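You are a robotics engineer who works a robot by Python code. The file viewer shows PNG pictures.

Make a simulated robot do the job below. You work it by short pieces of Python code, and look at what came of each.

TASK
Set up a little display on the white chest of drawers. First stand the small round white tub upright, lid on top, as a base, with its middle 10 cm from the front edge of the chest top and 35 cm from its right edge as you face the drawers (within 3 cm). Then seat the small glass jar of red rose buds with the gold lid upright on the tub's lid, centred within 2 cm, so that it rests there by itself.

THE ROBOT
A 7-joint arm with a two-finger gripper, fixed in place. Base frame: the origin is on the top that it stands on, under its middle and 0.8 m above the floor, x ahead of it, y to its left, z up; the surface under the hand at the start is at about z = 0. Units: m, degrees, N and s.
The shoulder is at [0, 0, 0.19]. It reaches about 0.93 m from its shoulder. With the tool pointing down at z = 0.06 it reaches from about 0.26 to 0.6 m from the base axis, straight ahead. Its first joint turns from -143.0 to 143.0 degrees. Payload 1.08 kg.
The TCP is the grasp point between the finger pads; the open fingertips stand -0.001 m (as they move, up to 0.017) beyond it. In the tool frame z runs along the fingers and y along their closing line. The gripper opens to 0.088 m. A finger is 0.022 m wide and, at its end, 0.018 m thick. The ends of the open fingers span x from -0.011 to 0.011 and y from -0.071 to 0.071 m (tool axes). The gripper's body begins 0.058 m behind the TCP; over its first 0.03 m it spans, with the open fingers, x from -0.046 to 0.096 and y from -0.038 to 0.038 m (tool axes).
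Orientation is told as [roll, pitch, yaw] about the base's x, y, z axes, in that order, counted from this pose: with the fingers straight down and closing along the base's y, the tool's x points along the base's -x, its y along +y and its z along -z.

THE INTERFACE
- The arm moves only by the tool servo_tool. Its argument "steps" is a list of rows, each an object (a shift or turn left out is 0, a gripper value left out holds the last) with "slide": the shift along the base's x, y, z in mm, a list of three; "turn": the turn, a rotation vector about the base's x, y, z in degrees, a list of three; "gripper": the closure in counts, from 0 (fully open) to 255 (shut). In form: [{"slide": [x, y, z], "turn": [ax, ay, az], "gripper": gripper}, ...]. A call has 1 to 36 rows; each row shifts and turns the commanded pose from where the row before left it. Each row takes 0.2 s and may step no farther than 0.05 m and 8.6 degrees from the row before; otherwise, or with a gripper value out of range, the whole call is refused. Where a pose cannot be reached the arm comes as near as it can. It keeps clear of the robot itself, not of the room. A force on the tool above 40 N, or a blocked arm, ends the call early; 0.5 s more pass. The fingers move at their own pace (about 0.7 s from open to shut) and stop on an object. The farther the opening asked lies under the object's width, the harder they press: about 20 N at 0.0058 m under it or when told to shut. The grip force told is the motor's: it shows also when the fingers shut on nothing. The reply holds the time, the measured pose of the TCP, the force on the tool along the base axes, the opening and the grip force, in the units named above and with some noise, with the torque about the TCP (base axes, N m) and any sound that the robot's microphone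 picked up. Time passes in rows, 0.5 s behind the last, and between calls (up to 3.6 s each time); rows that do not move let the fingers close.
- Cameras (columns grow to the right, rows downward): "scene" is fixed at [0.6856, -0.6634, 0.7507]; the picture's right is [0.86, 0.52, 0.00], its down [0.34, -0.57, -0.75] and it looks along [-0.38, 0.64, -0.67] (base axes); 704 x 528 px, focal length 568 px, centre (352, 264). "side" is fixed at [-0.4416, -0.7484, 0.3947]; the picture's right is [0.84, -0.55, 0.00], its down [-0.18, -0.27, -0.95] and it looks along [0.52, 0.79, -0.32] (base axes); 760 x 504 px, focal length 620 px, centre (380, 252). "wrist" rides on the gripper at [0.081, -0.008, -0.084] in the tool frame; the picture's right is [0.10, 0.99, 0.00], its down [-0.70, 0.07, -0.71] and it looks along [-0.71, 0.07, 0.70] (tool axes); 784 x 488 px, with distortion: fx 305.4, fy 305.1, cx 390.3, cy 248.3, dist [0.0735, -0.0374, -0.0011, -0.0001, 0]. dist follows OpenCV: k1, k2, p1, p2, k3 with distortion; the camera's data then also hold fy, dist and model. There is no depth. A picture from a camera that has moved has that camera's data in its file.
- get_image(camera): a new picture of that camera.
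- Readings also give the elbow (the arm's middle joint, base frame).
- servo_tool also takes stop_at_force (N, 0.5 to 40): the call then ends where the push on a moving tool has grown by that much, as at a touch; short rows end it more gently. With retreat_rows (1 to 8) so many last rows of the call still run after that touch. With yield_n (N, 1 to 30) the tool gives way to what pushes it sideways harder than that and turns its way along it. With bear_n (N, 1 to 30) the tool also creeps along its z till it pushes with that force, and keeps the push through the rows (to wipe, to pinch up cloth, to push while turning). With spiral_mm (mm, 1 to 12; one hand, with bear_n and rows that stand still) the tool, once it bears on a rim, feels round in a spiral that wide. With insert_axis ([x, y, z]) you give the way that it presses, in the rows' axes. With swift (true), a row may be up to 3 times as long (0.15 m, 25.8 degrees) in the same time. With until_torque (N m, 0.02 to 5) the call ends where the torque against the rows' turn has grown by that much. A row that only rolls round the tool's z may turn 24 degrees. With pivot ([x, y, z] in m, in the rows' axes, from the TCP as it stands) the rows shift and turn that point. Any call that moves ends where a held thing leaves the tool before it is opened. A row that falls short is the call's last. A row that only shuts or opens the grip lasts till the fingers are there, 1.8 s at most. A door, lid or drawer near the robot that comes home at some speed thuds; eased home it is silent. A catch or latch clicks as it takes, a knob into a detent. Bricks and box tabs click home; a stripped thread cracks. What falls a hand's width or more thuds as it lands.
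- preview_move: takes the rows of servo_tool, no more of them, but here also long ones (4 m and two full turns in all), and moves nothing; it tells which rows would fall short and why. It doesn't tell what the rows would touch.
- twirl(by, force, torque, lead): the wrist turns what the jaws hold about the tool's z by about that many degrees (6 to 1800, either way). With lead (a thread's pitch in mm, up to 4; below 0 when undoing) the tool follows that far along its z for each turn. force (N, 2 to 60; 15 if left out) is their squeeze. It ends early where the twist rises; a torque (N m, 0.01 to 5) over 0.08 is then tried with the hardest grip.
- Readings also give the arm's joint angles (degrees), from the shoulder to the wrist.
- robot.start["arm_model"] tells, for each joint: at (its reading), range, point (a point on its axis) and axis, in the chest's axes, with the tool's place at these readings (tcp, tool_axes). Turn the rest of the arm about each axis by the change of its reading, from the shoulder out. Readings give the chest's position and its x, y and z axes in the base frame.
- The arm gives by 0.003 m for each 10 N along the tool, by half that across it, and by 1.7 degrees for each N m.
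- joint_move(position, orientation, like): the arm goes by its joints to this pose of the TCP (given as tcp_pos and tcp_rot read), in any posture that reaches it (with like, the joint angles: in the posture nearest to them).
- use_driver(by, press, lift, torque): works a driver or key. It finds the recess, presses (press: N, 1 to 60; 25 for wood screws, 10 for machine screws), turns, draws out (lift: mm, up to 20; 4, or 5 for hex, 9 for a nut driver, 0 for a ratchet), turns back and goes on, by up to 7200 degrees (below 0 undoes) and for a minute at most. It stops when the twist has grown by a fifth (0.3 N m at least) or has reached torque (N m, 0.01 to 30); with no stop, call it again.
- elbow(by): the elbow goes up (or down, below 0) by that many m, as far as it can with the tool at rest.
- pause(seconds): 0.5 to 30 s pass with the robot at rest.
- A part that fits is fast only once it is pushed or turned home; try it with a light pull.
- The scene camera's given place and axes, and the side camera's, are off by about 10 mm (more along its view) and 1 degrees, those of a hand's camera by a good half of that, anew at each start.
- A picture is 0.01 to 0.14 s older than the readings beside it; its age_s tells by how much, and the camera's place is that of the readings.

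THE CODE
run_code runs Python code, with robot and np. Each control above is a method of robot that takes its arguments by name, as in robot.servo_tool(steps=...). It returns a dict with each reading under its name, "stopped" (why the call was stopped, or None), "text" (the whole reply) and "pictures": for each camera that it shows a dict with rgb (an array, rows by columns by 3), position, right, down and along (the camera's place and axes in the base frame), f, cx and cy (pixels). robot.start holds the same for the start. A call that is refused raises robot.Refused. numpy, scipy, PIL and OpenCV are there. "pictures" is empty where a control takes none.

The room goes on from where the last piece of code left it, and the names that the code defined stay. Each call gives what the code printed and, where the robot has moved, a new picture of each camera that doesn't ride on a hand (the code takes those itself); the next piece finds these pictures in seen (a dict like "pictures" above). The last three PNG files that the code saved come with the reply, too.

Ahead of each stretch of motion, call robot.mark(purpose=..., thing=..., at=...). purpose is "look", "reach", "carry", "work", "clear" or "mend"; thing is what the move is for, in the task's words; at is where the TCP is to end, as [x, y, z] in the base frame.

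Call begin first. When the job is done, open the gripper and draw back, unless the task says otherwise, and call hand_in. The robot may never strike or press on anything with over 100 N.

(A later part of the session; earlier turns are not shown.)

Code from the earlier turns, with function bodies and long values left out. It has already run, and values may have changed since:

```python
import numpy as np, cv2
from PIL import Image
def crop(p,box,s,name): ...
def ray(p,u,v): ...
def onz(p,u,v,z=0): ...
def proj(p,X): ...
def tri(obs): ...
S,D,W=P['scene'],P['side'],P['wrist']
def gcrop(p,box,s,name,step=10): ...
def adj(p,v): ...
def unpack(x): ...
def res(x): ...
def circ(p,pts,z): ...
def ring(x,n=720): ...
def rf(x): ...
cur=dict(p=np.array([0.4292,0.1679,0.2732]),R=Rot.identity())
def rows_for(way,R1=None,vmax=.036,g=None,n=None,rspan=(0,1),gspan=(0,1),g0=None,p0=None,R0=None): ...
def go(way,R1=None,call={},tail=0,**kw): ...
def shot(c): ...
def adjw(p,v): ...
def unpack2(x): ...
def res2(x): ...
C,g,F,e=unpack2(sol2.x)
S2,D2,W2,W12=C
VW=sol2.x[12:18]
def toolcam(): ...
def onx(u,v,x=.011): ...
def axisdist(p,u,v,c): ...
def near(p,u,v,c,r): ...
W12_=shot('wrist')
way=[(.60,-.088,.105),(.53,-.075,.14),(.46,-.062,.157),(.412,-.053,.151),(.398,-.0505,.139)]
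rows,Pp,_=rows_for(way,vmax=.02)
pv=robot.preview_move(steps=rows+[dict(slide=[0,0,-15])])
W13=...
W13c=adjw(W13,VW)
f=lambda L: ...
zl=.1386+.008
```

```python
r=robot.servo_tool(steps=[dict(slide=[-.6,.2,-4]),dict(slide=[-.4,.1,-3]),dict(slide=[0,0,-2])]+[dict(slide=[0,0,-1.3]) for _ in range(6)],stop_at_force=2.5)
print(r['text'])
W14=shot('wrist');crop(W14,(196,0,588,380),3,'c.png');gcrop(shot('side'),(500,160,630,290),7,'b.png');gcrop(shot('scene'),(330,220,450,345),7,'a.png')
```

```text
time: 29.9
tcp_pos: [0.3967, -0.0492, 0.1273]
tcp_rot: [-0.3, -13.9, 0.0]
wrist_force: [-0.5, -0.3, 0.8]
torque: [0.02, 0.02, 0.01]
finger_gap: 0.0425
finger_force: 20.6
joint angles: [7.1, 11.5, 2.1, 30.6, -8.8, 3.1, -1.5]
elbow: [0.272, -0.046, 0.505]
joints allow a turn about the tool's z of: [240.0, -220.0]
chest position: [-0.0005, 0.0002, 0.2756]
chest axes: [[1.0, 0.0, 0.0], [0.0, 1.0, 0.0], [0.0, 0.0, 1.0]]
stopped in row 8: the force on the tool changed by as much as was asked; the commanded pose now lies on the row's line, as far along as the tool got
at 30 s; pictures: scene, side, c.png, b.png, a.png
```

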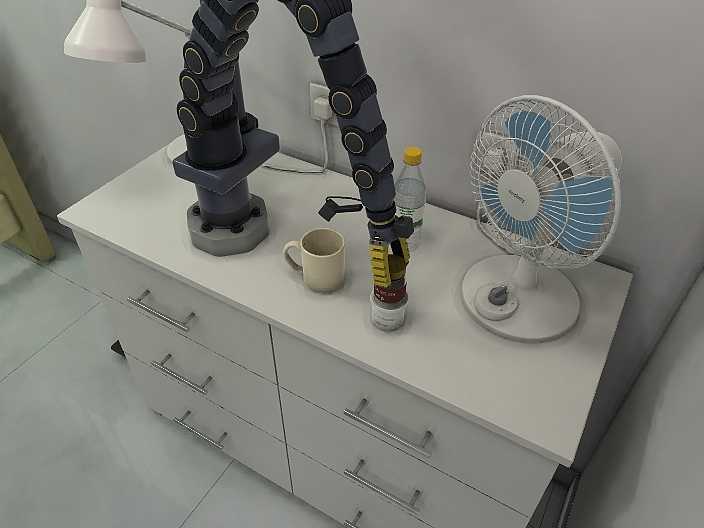

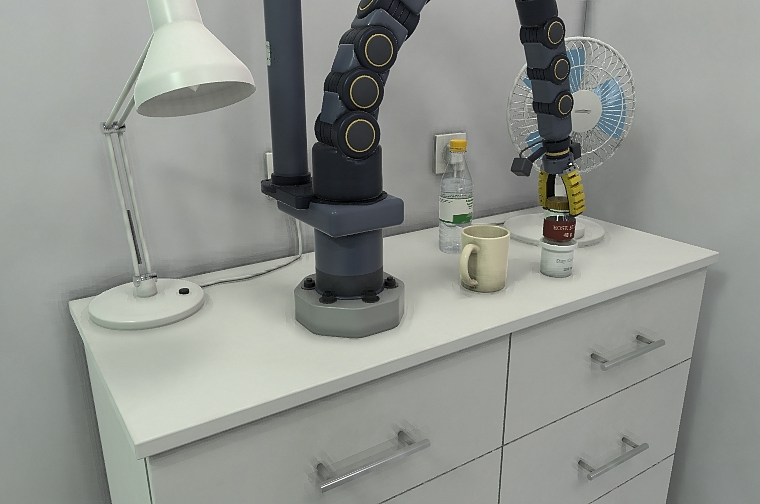

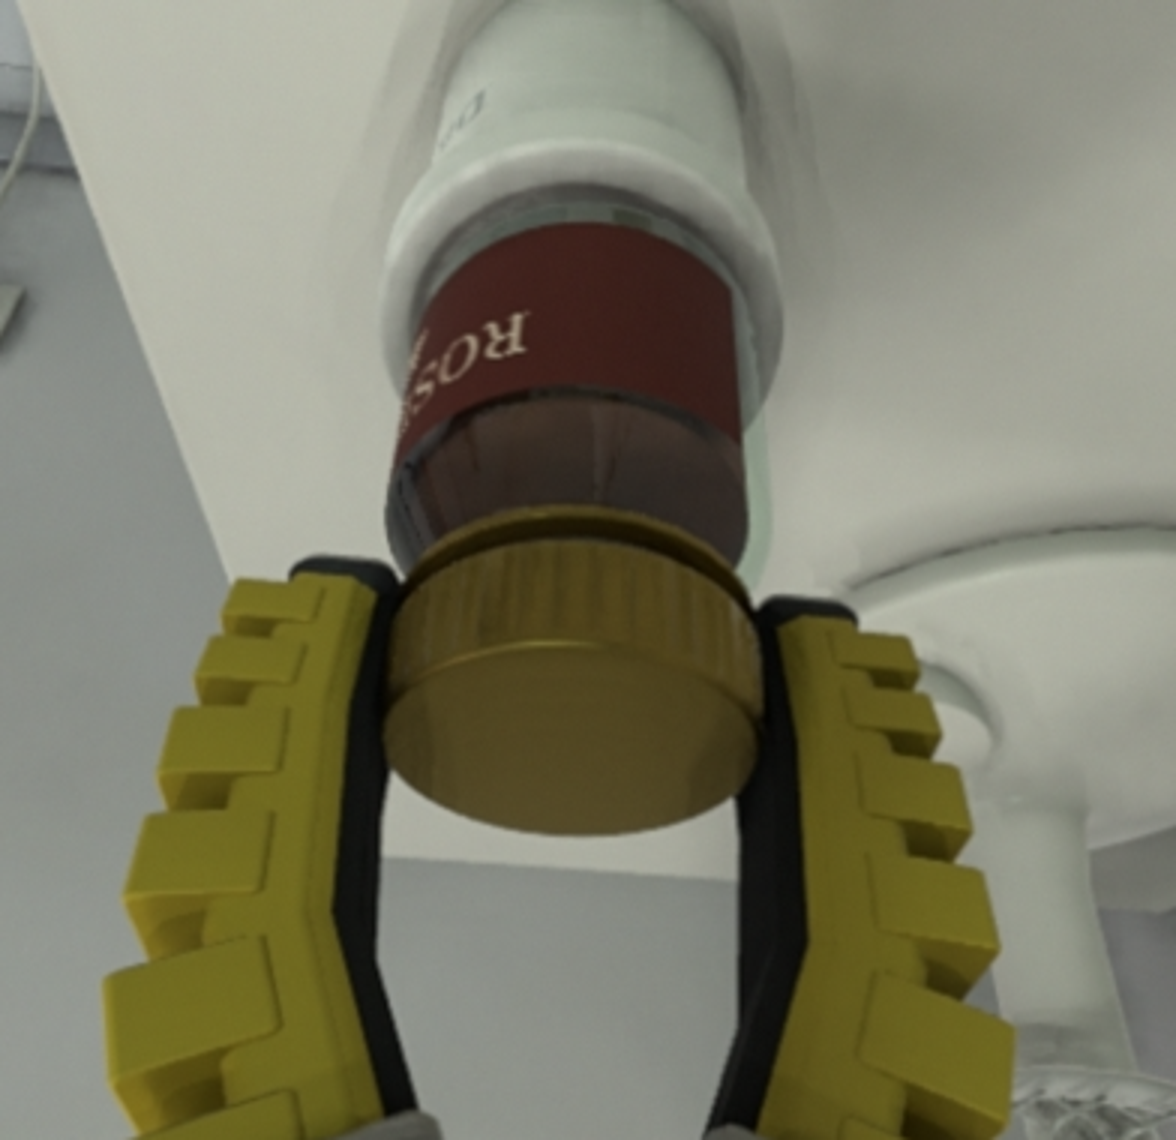

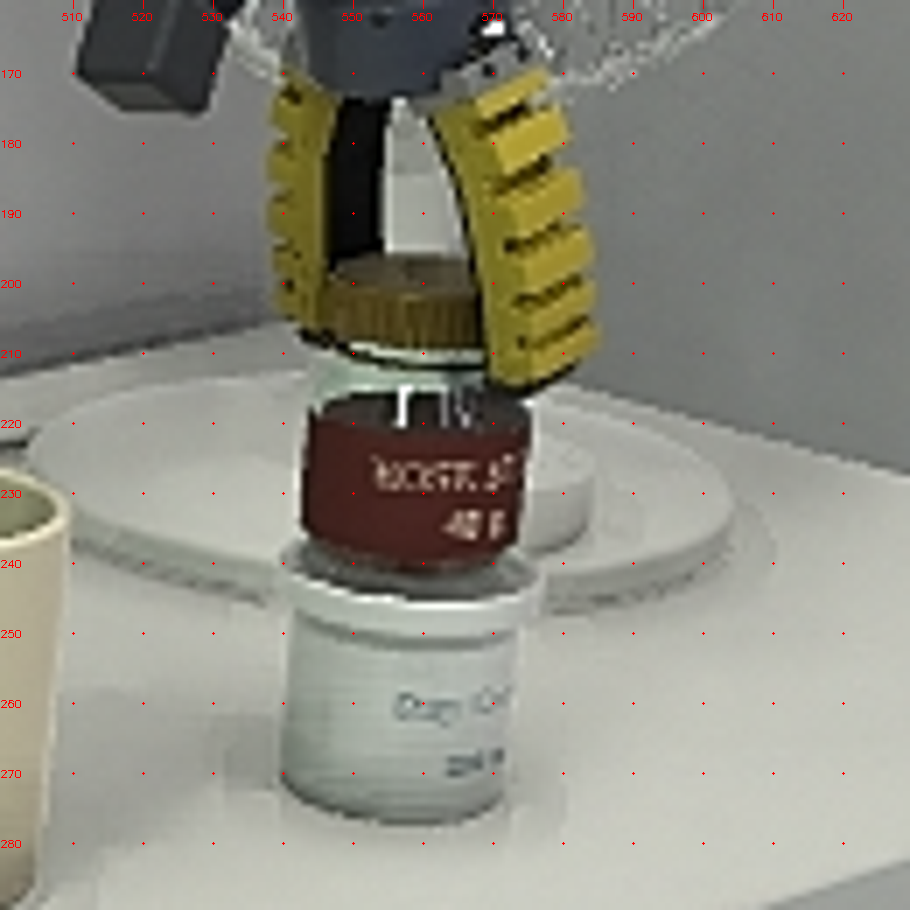

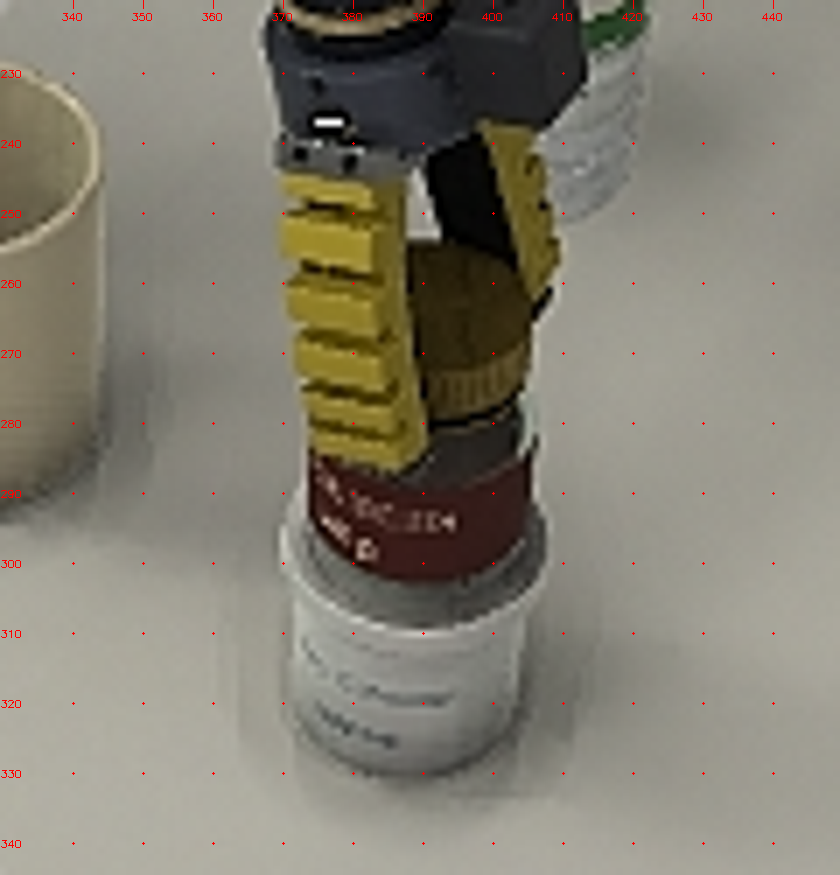

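```python
cur['p']=np.array([.397,-.0502,.1273])
way=[(.389,-.0505,.165),(.375,-.053,.225)]
rows,Pp,_=rows_for(way,n=6)
pv=robot.preview_move(steps=rows);print(pv['text'])
robot.mark(purpose='clear',thing='small glass jar of red rose buds',at=[.375,-.053,.225])
r=robot.servo_tool(steps=[dict(gripper=0)]);print(r['finger_gap'],r['tcp_pos'],r['wrist_force'],r['stopped'])
if r['finger_gap']>.08 and 'every row' in pv['text']:
    r=go(way,n=6)
W15=shot('wrist');crop(W15,(0,0,784,488),2,'c.png');D15,S15=shot('side'),shot('scene');gcrop(D15,(500,160,630,290),7,'b.png');gcrop(S15,(330,220,450,345),7,'a.png')
```

```text
every row is in reach
0.0881 [0.3968, -0.0492, 0.1273] [0.5, -0.7, -0.6] None
time: 32.0
tcp_pos: [0.3754, -0.0524, 0.2246]
tcp_rot: [-0.3, -13.9, 0.0]
wrist_force: [-0.6, 1.6, 0.1]
torque: [-0.01, 0.02, 0.02]
finger_gap: 0.0881
finger_force: 0.0
joint angles: [7.9, 5.6, 3.4, 30.6, -9.4, 9.0, -2.8]
elbow: [0.2078, -0.0488, 0.578]
joints allow a turn about the tool's z of: [220.0, -210.0]
chest position: [-0.0005, 0.0002, 0.2756]
chest axes: [[1.0, 0.0, 0.0], [0.0, 1.0, 0.0], [0.0, 0.0, 1.0]]
at 32 s; pictures: scene, side, c.png, b.png, a.png
```

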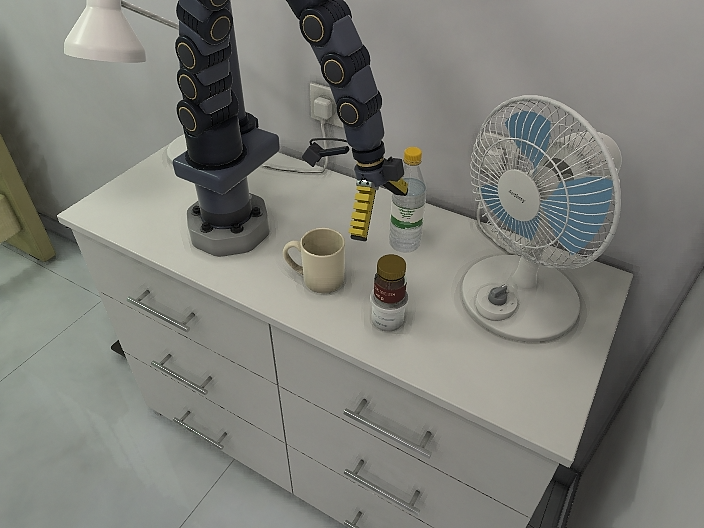

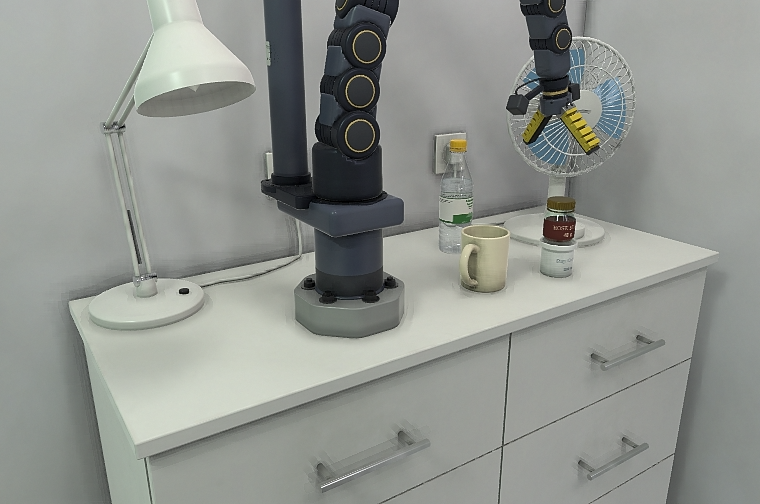

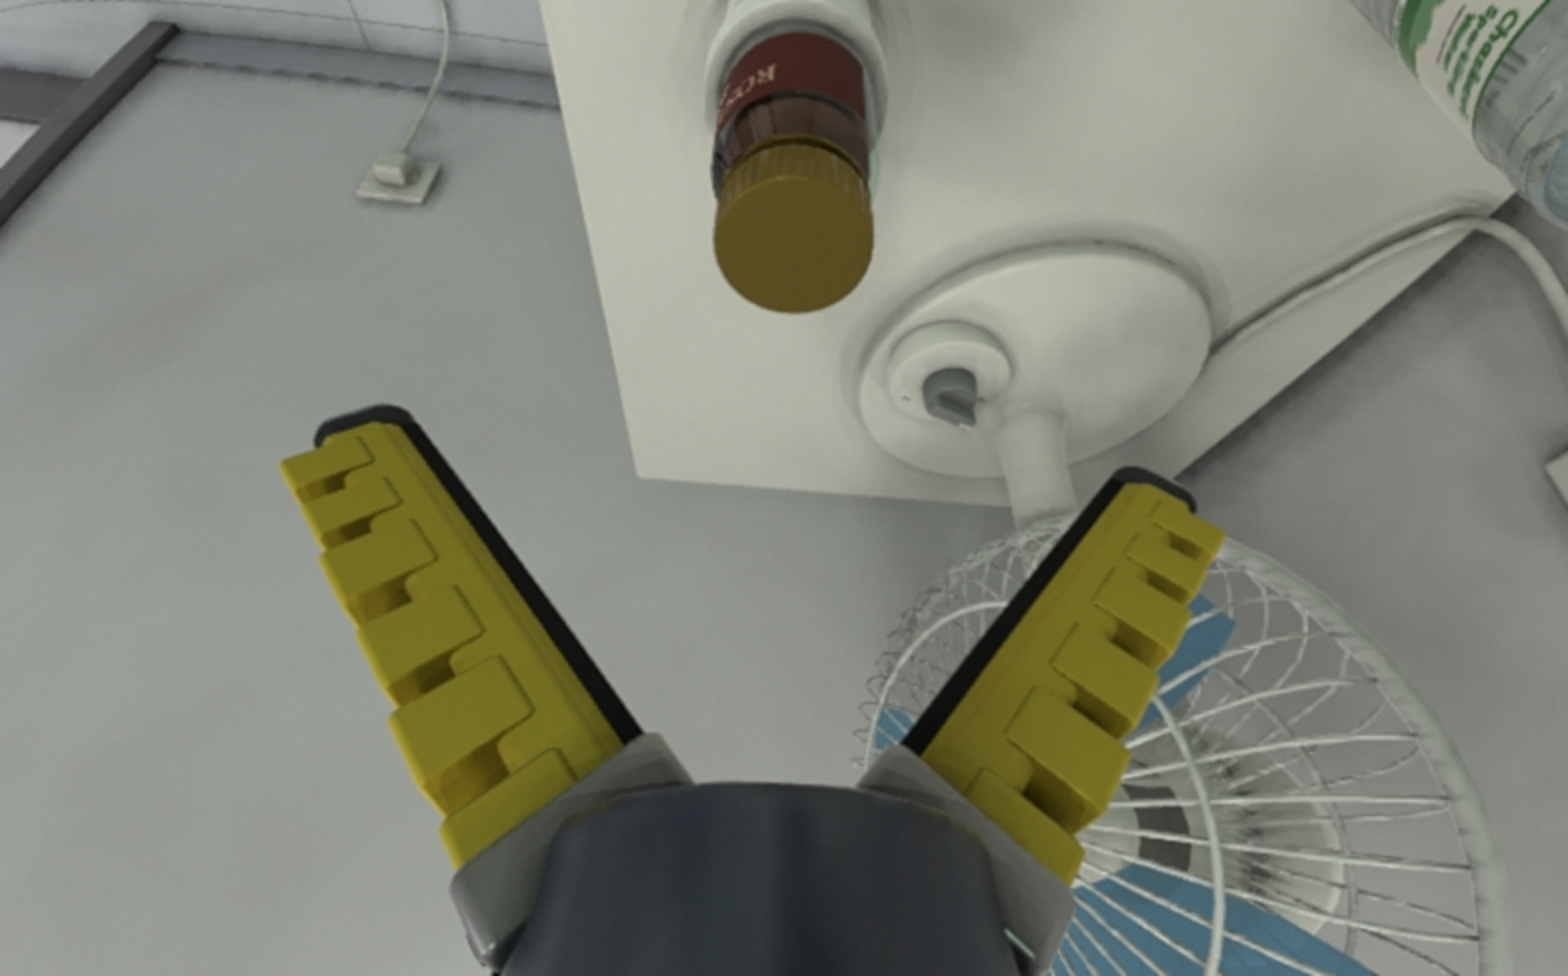

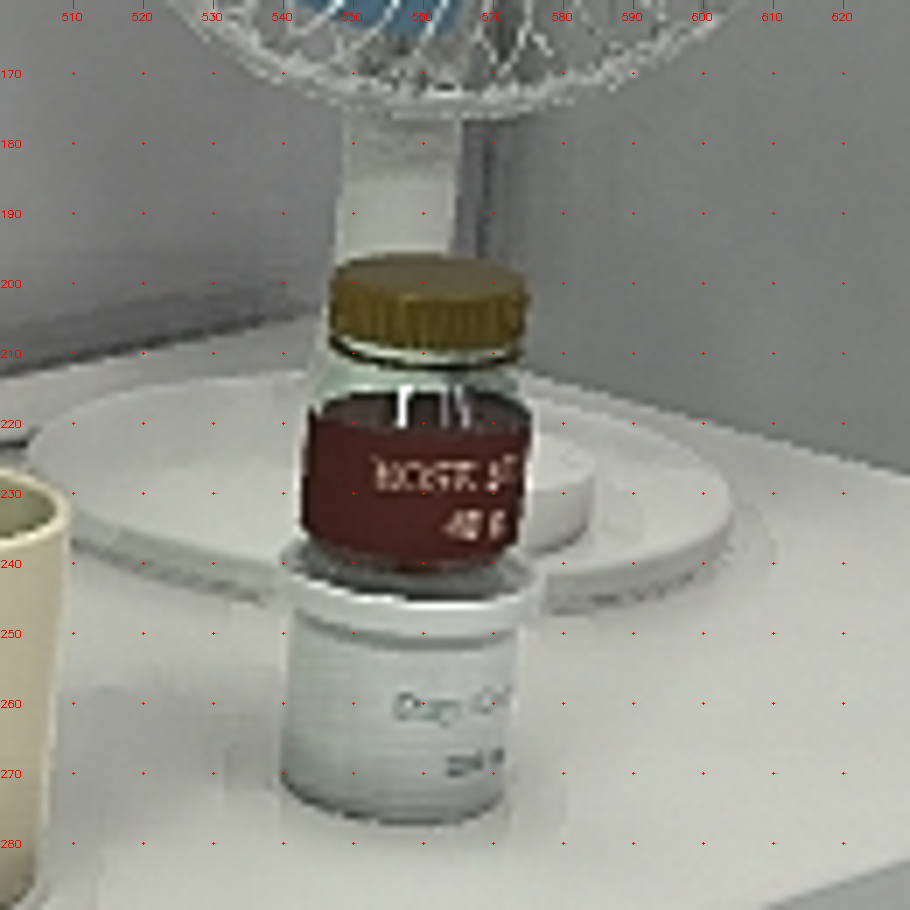

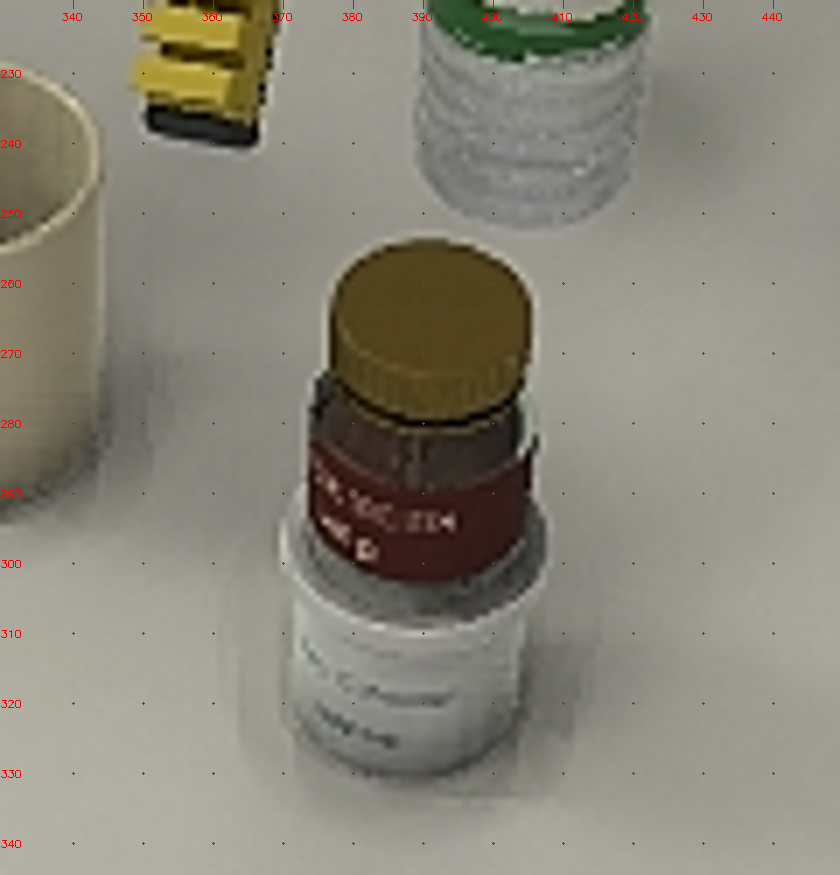

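```python
T=tri([(S2,388.6,295.7),(D2,558.7,240)]);Jf=tri([(S2,391.3,263.3),(D2,561,198.7)])
print('tub',T,'from front',T[1]-g['yf'],'from right',g['xr']-T[0]);print('jar top',Jf,'offset',np.linalg.norm(Jf[:2]-T[:2]))
print('corner by wrist',onz(adjw(W15,VW),318.5,238))
Image.fromarray(np.hstack([S['rgb'],S15['rgb']])).save('a.png')
Image.fromarray(np.clip(np.abs(S['rgb'].astype(int)-S15['rgb'])*3,0,255).astype(np.uint8)).save('b.png')
```

```text
tub [ 0.3961 -0.0517  0.0619] from front 0.09986354031570421 from right 0.3503180771118646
jar top [ 0.3957 -0.0494  0.1353] offset 0.0023792024674935052
corner by wrist [ 0.7448 -0.1516  0.    ]
at 32 s; pictures: a.png, b.png
```

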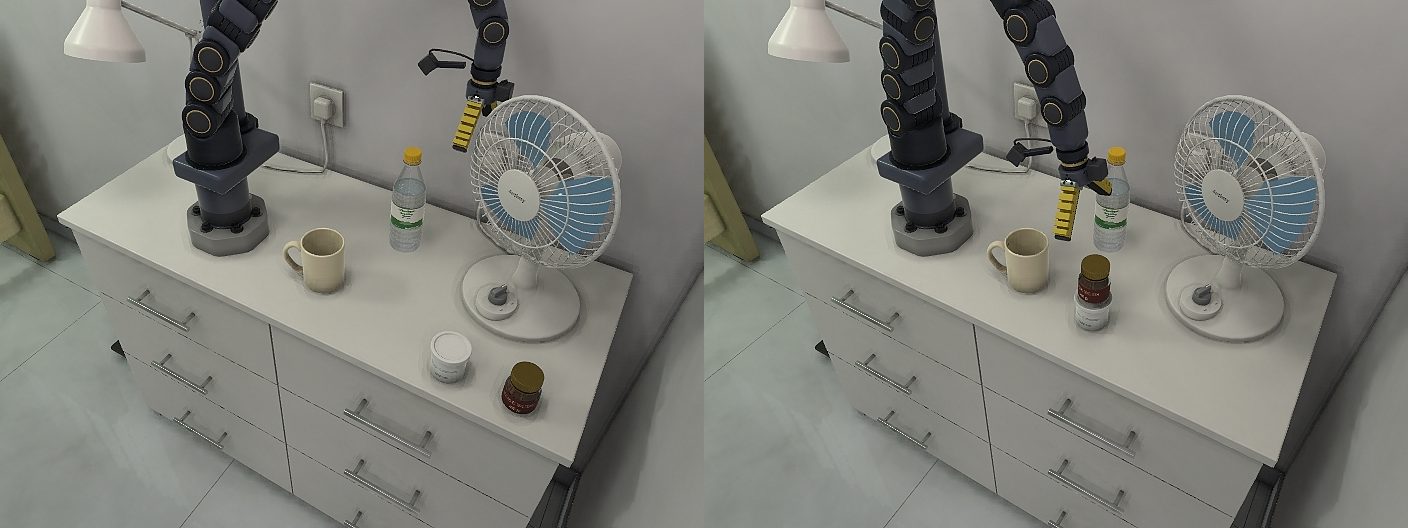

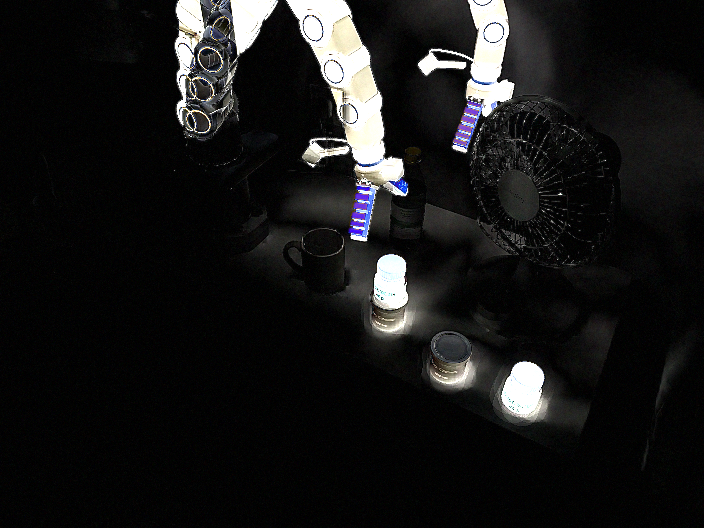

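Request:
hand_in()

```text
Handed in.
```

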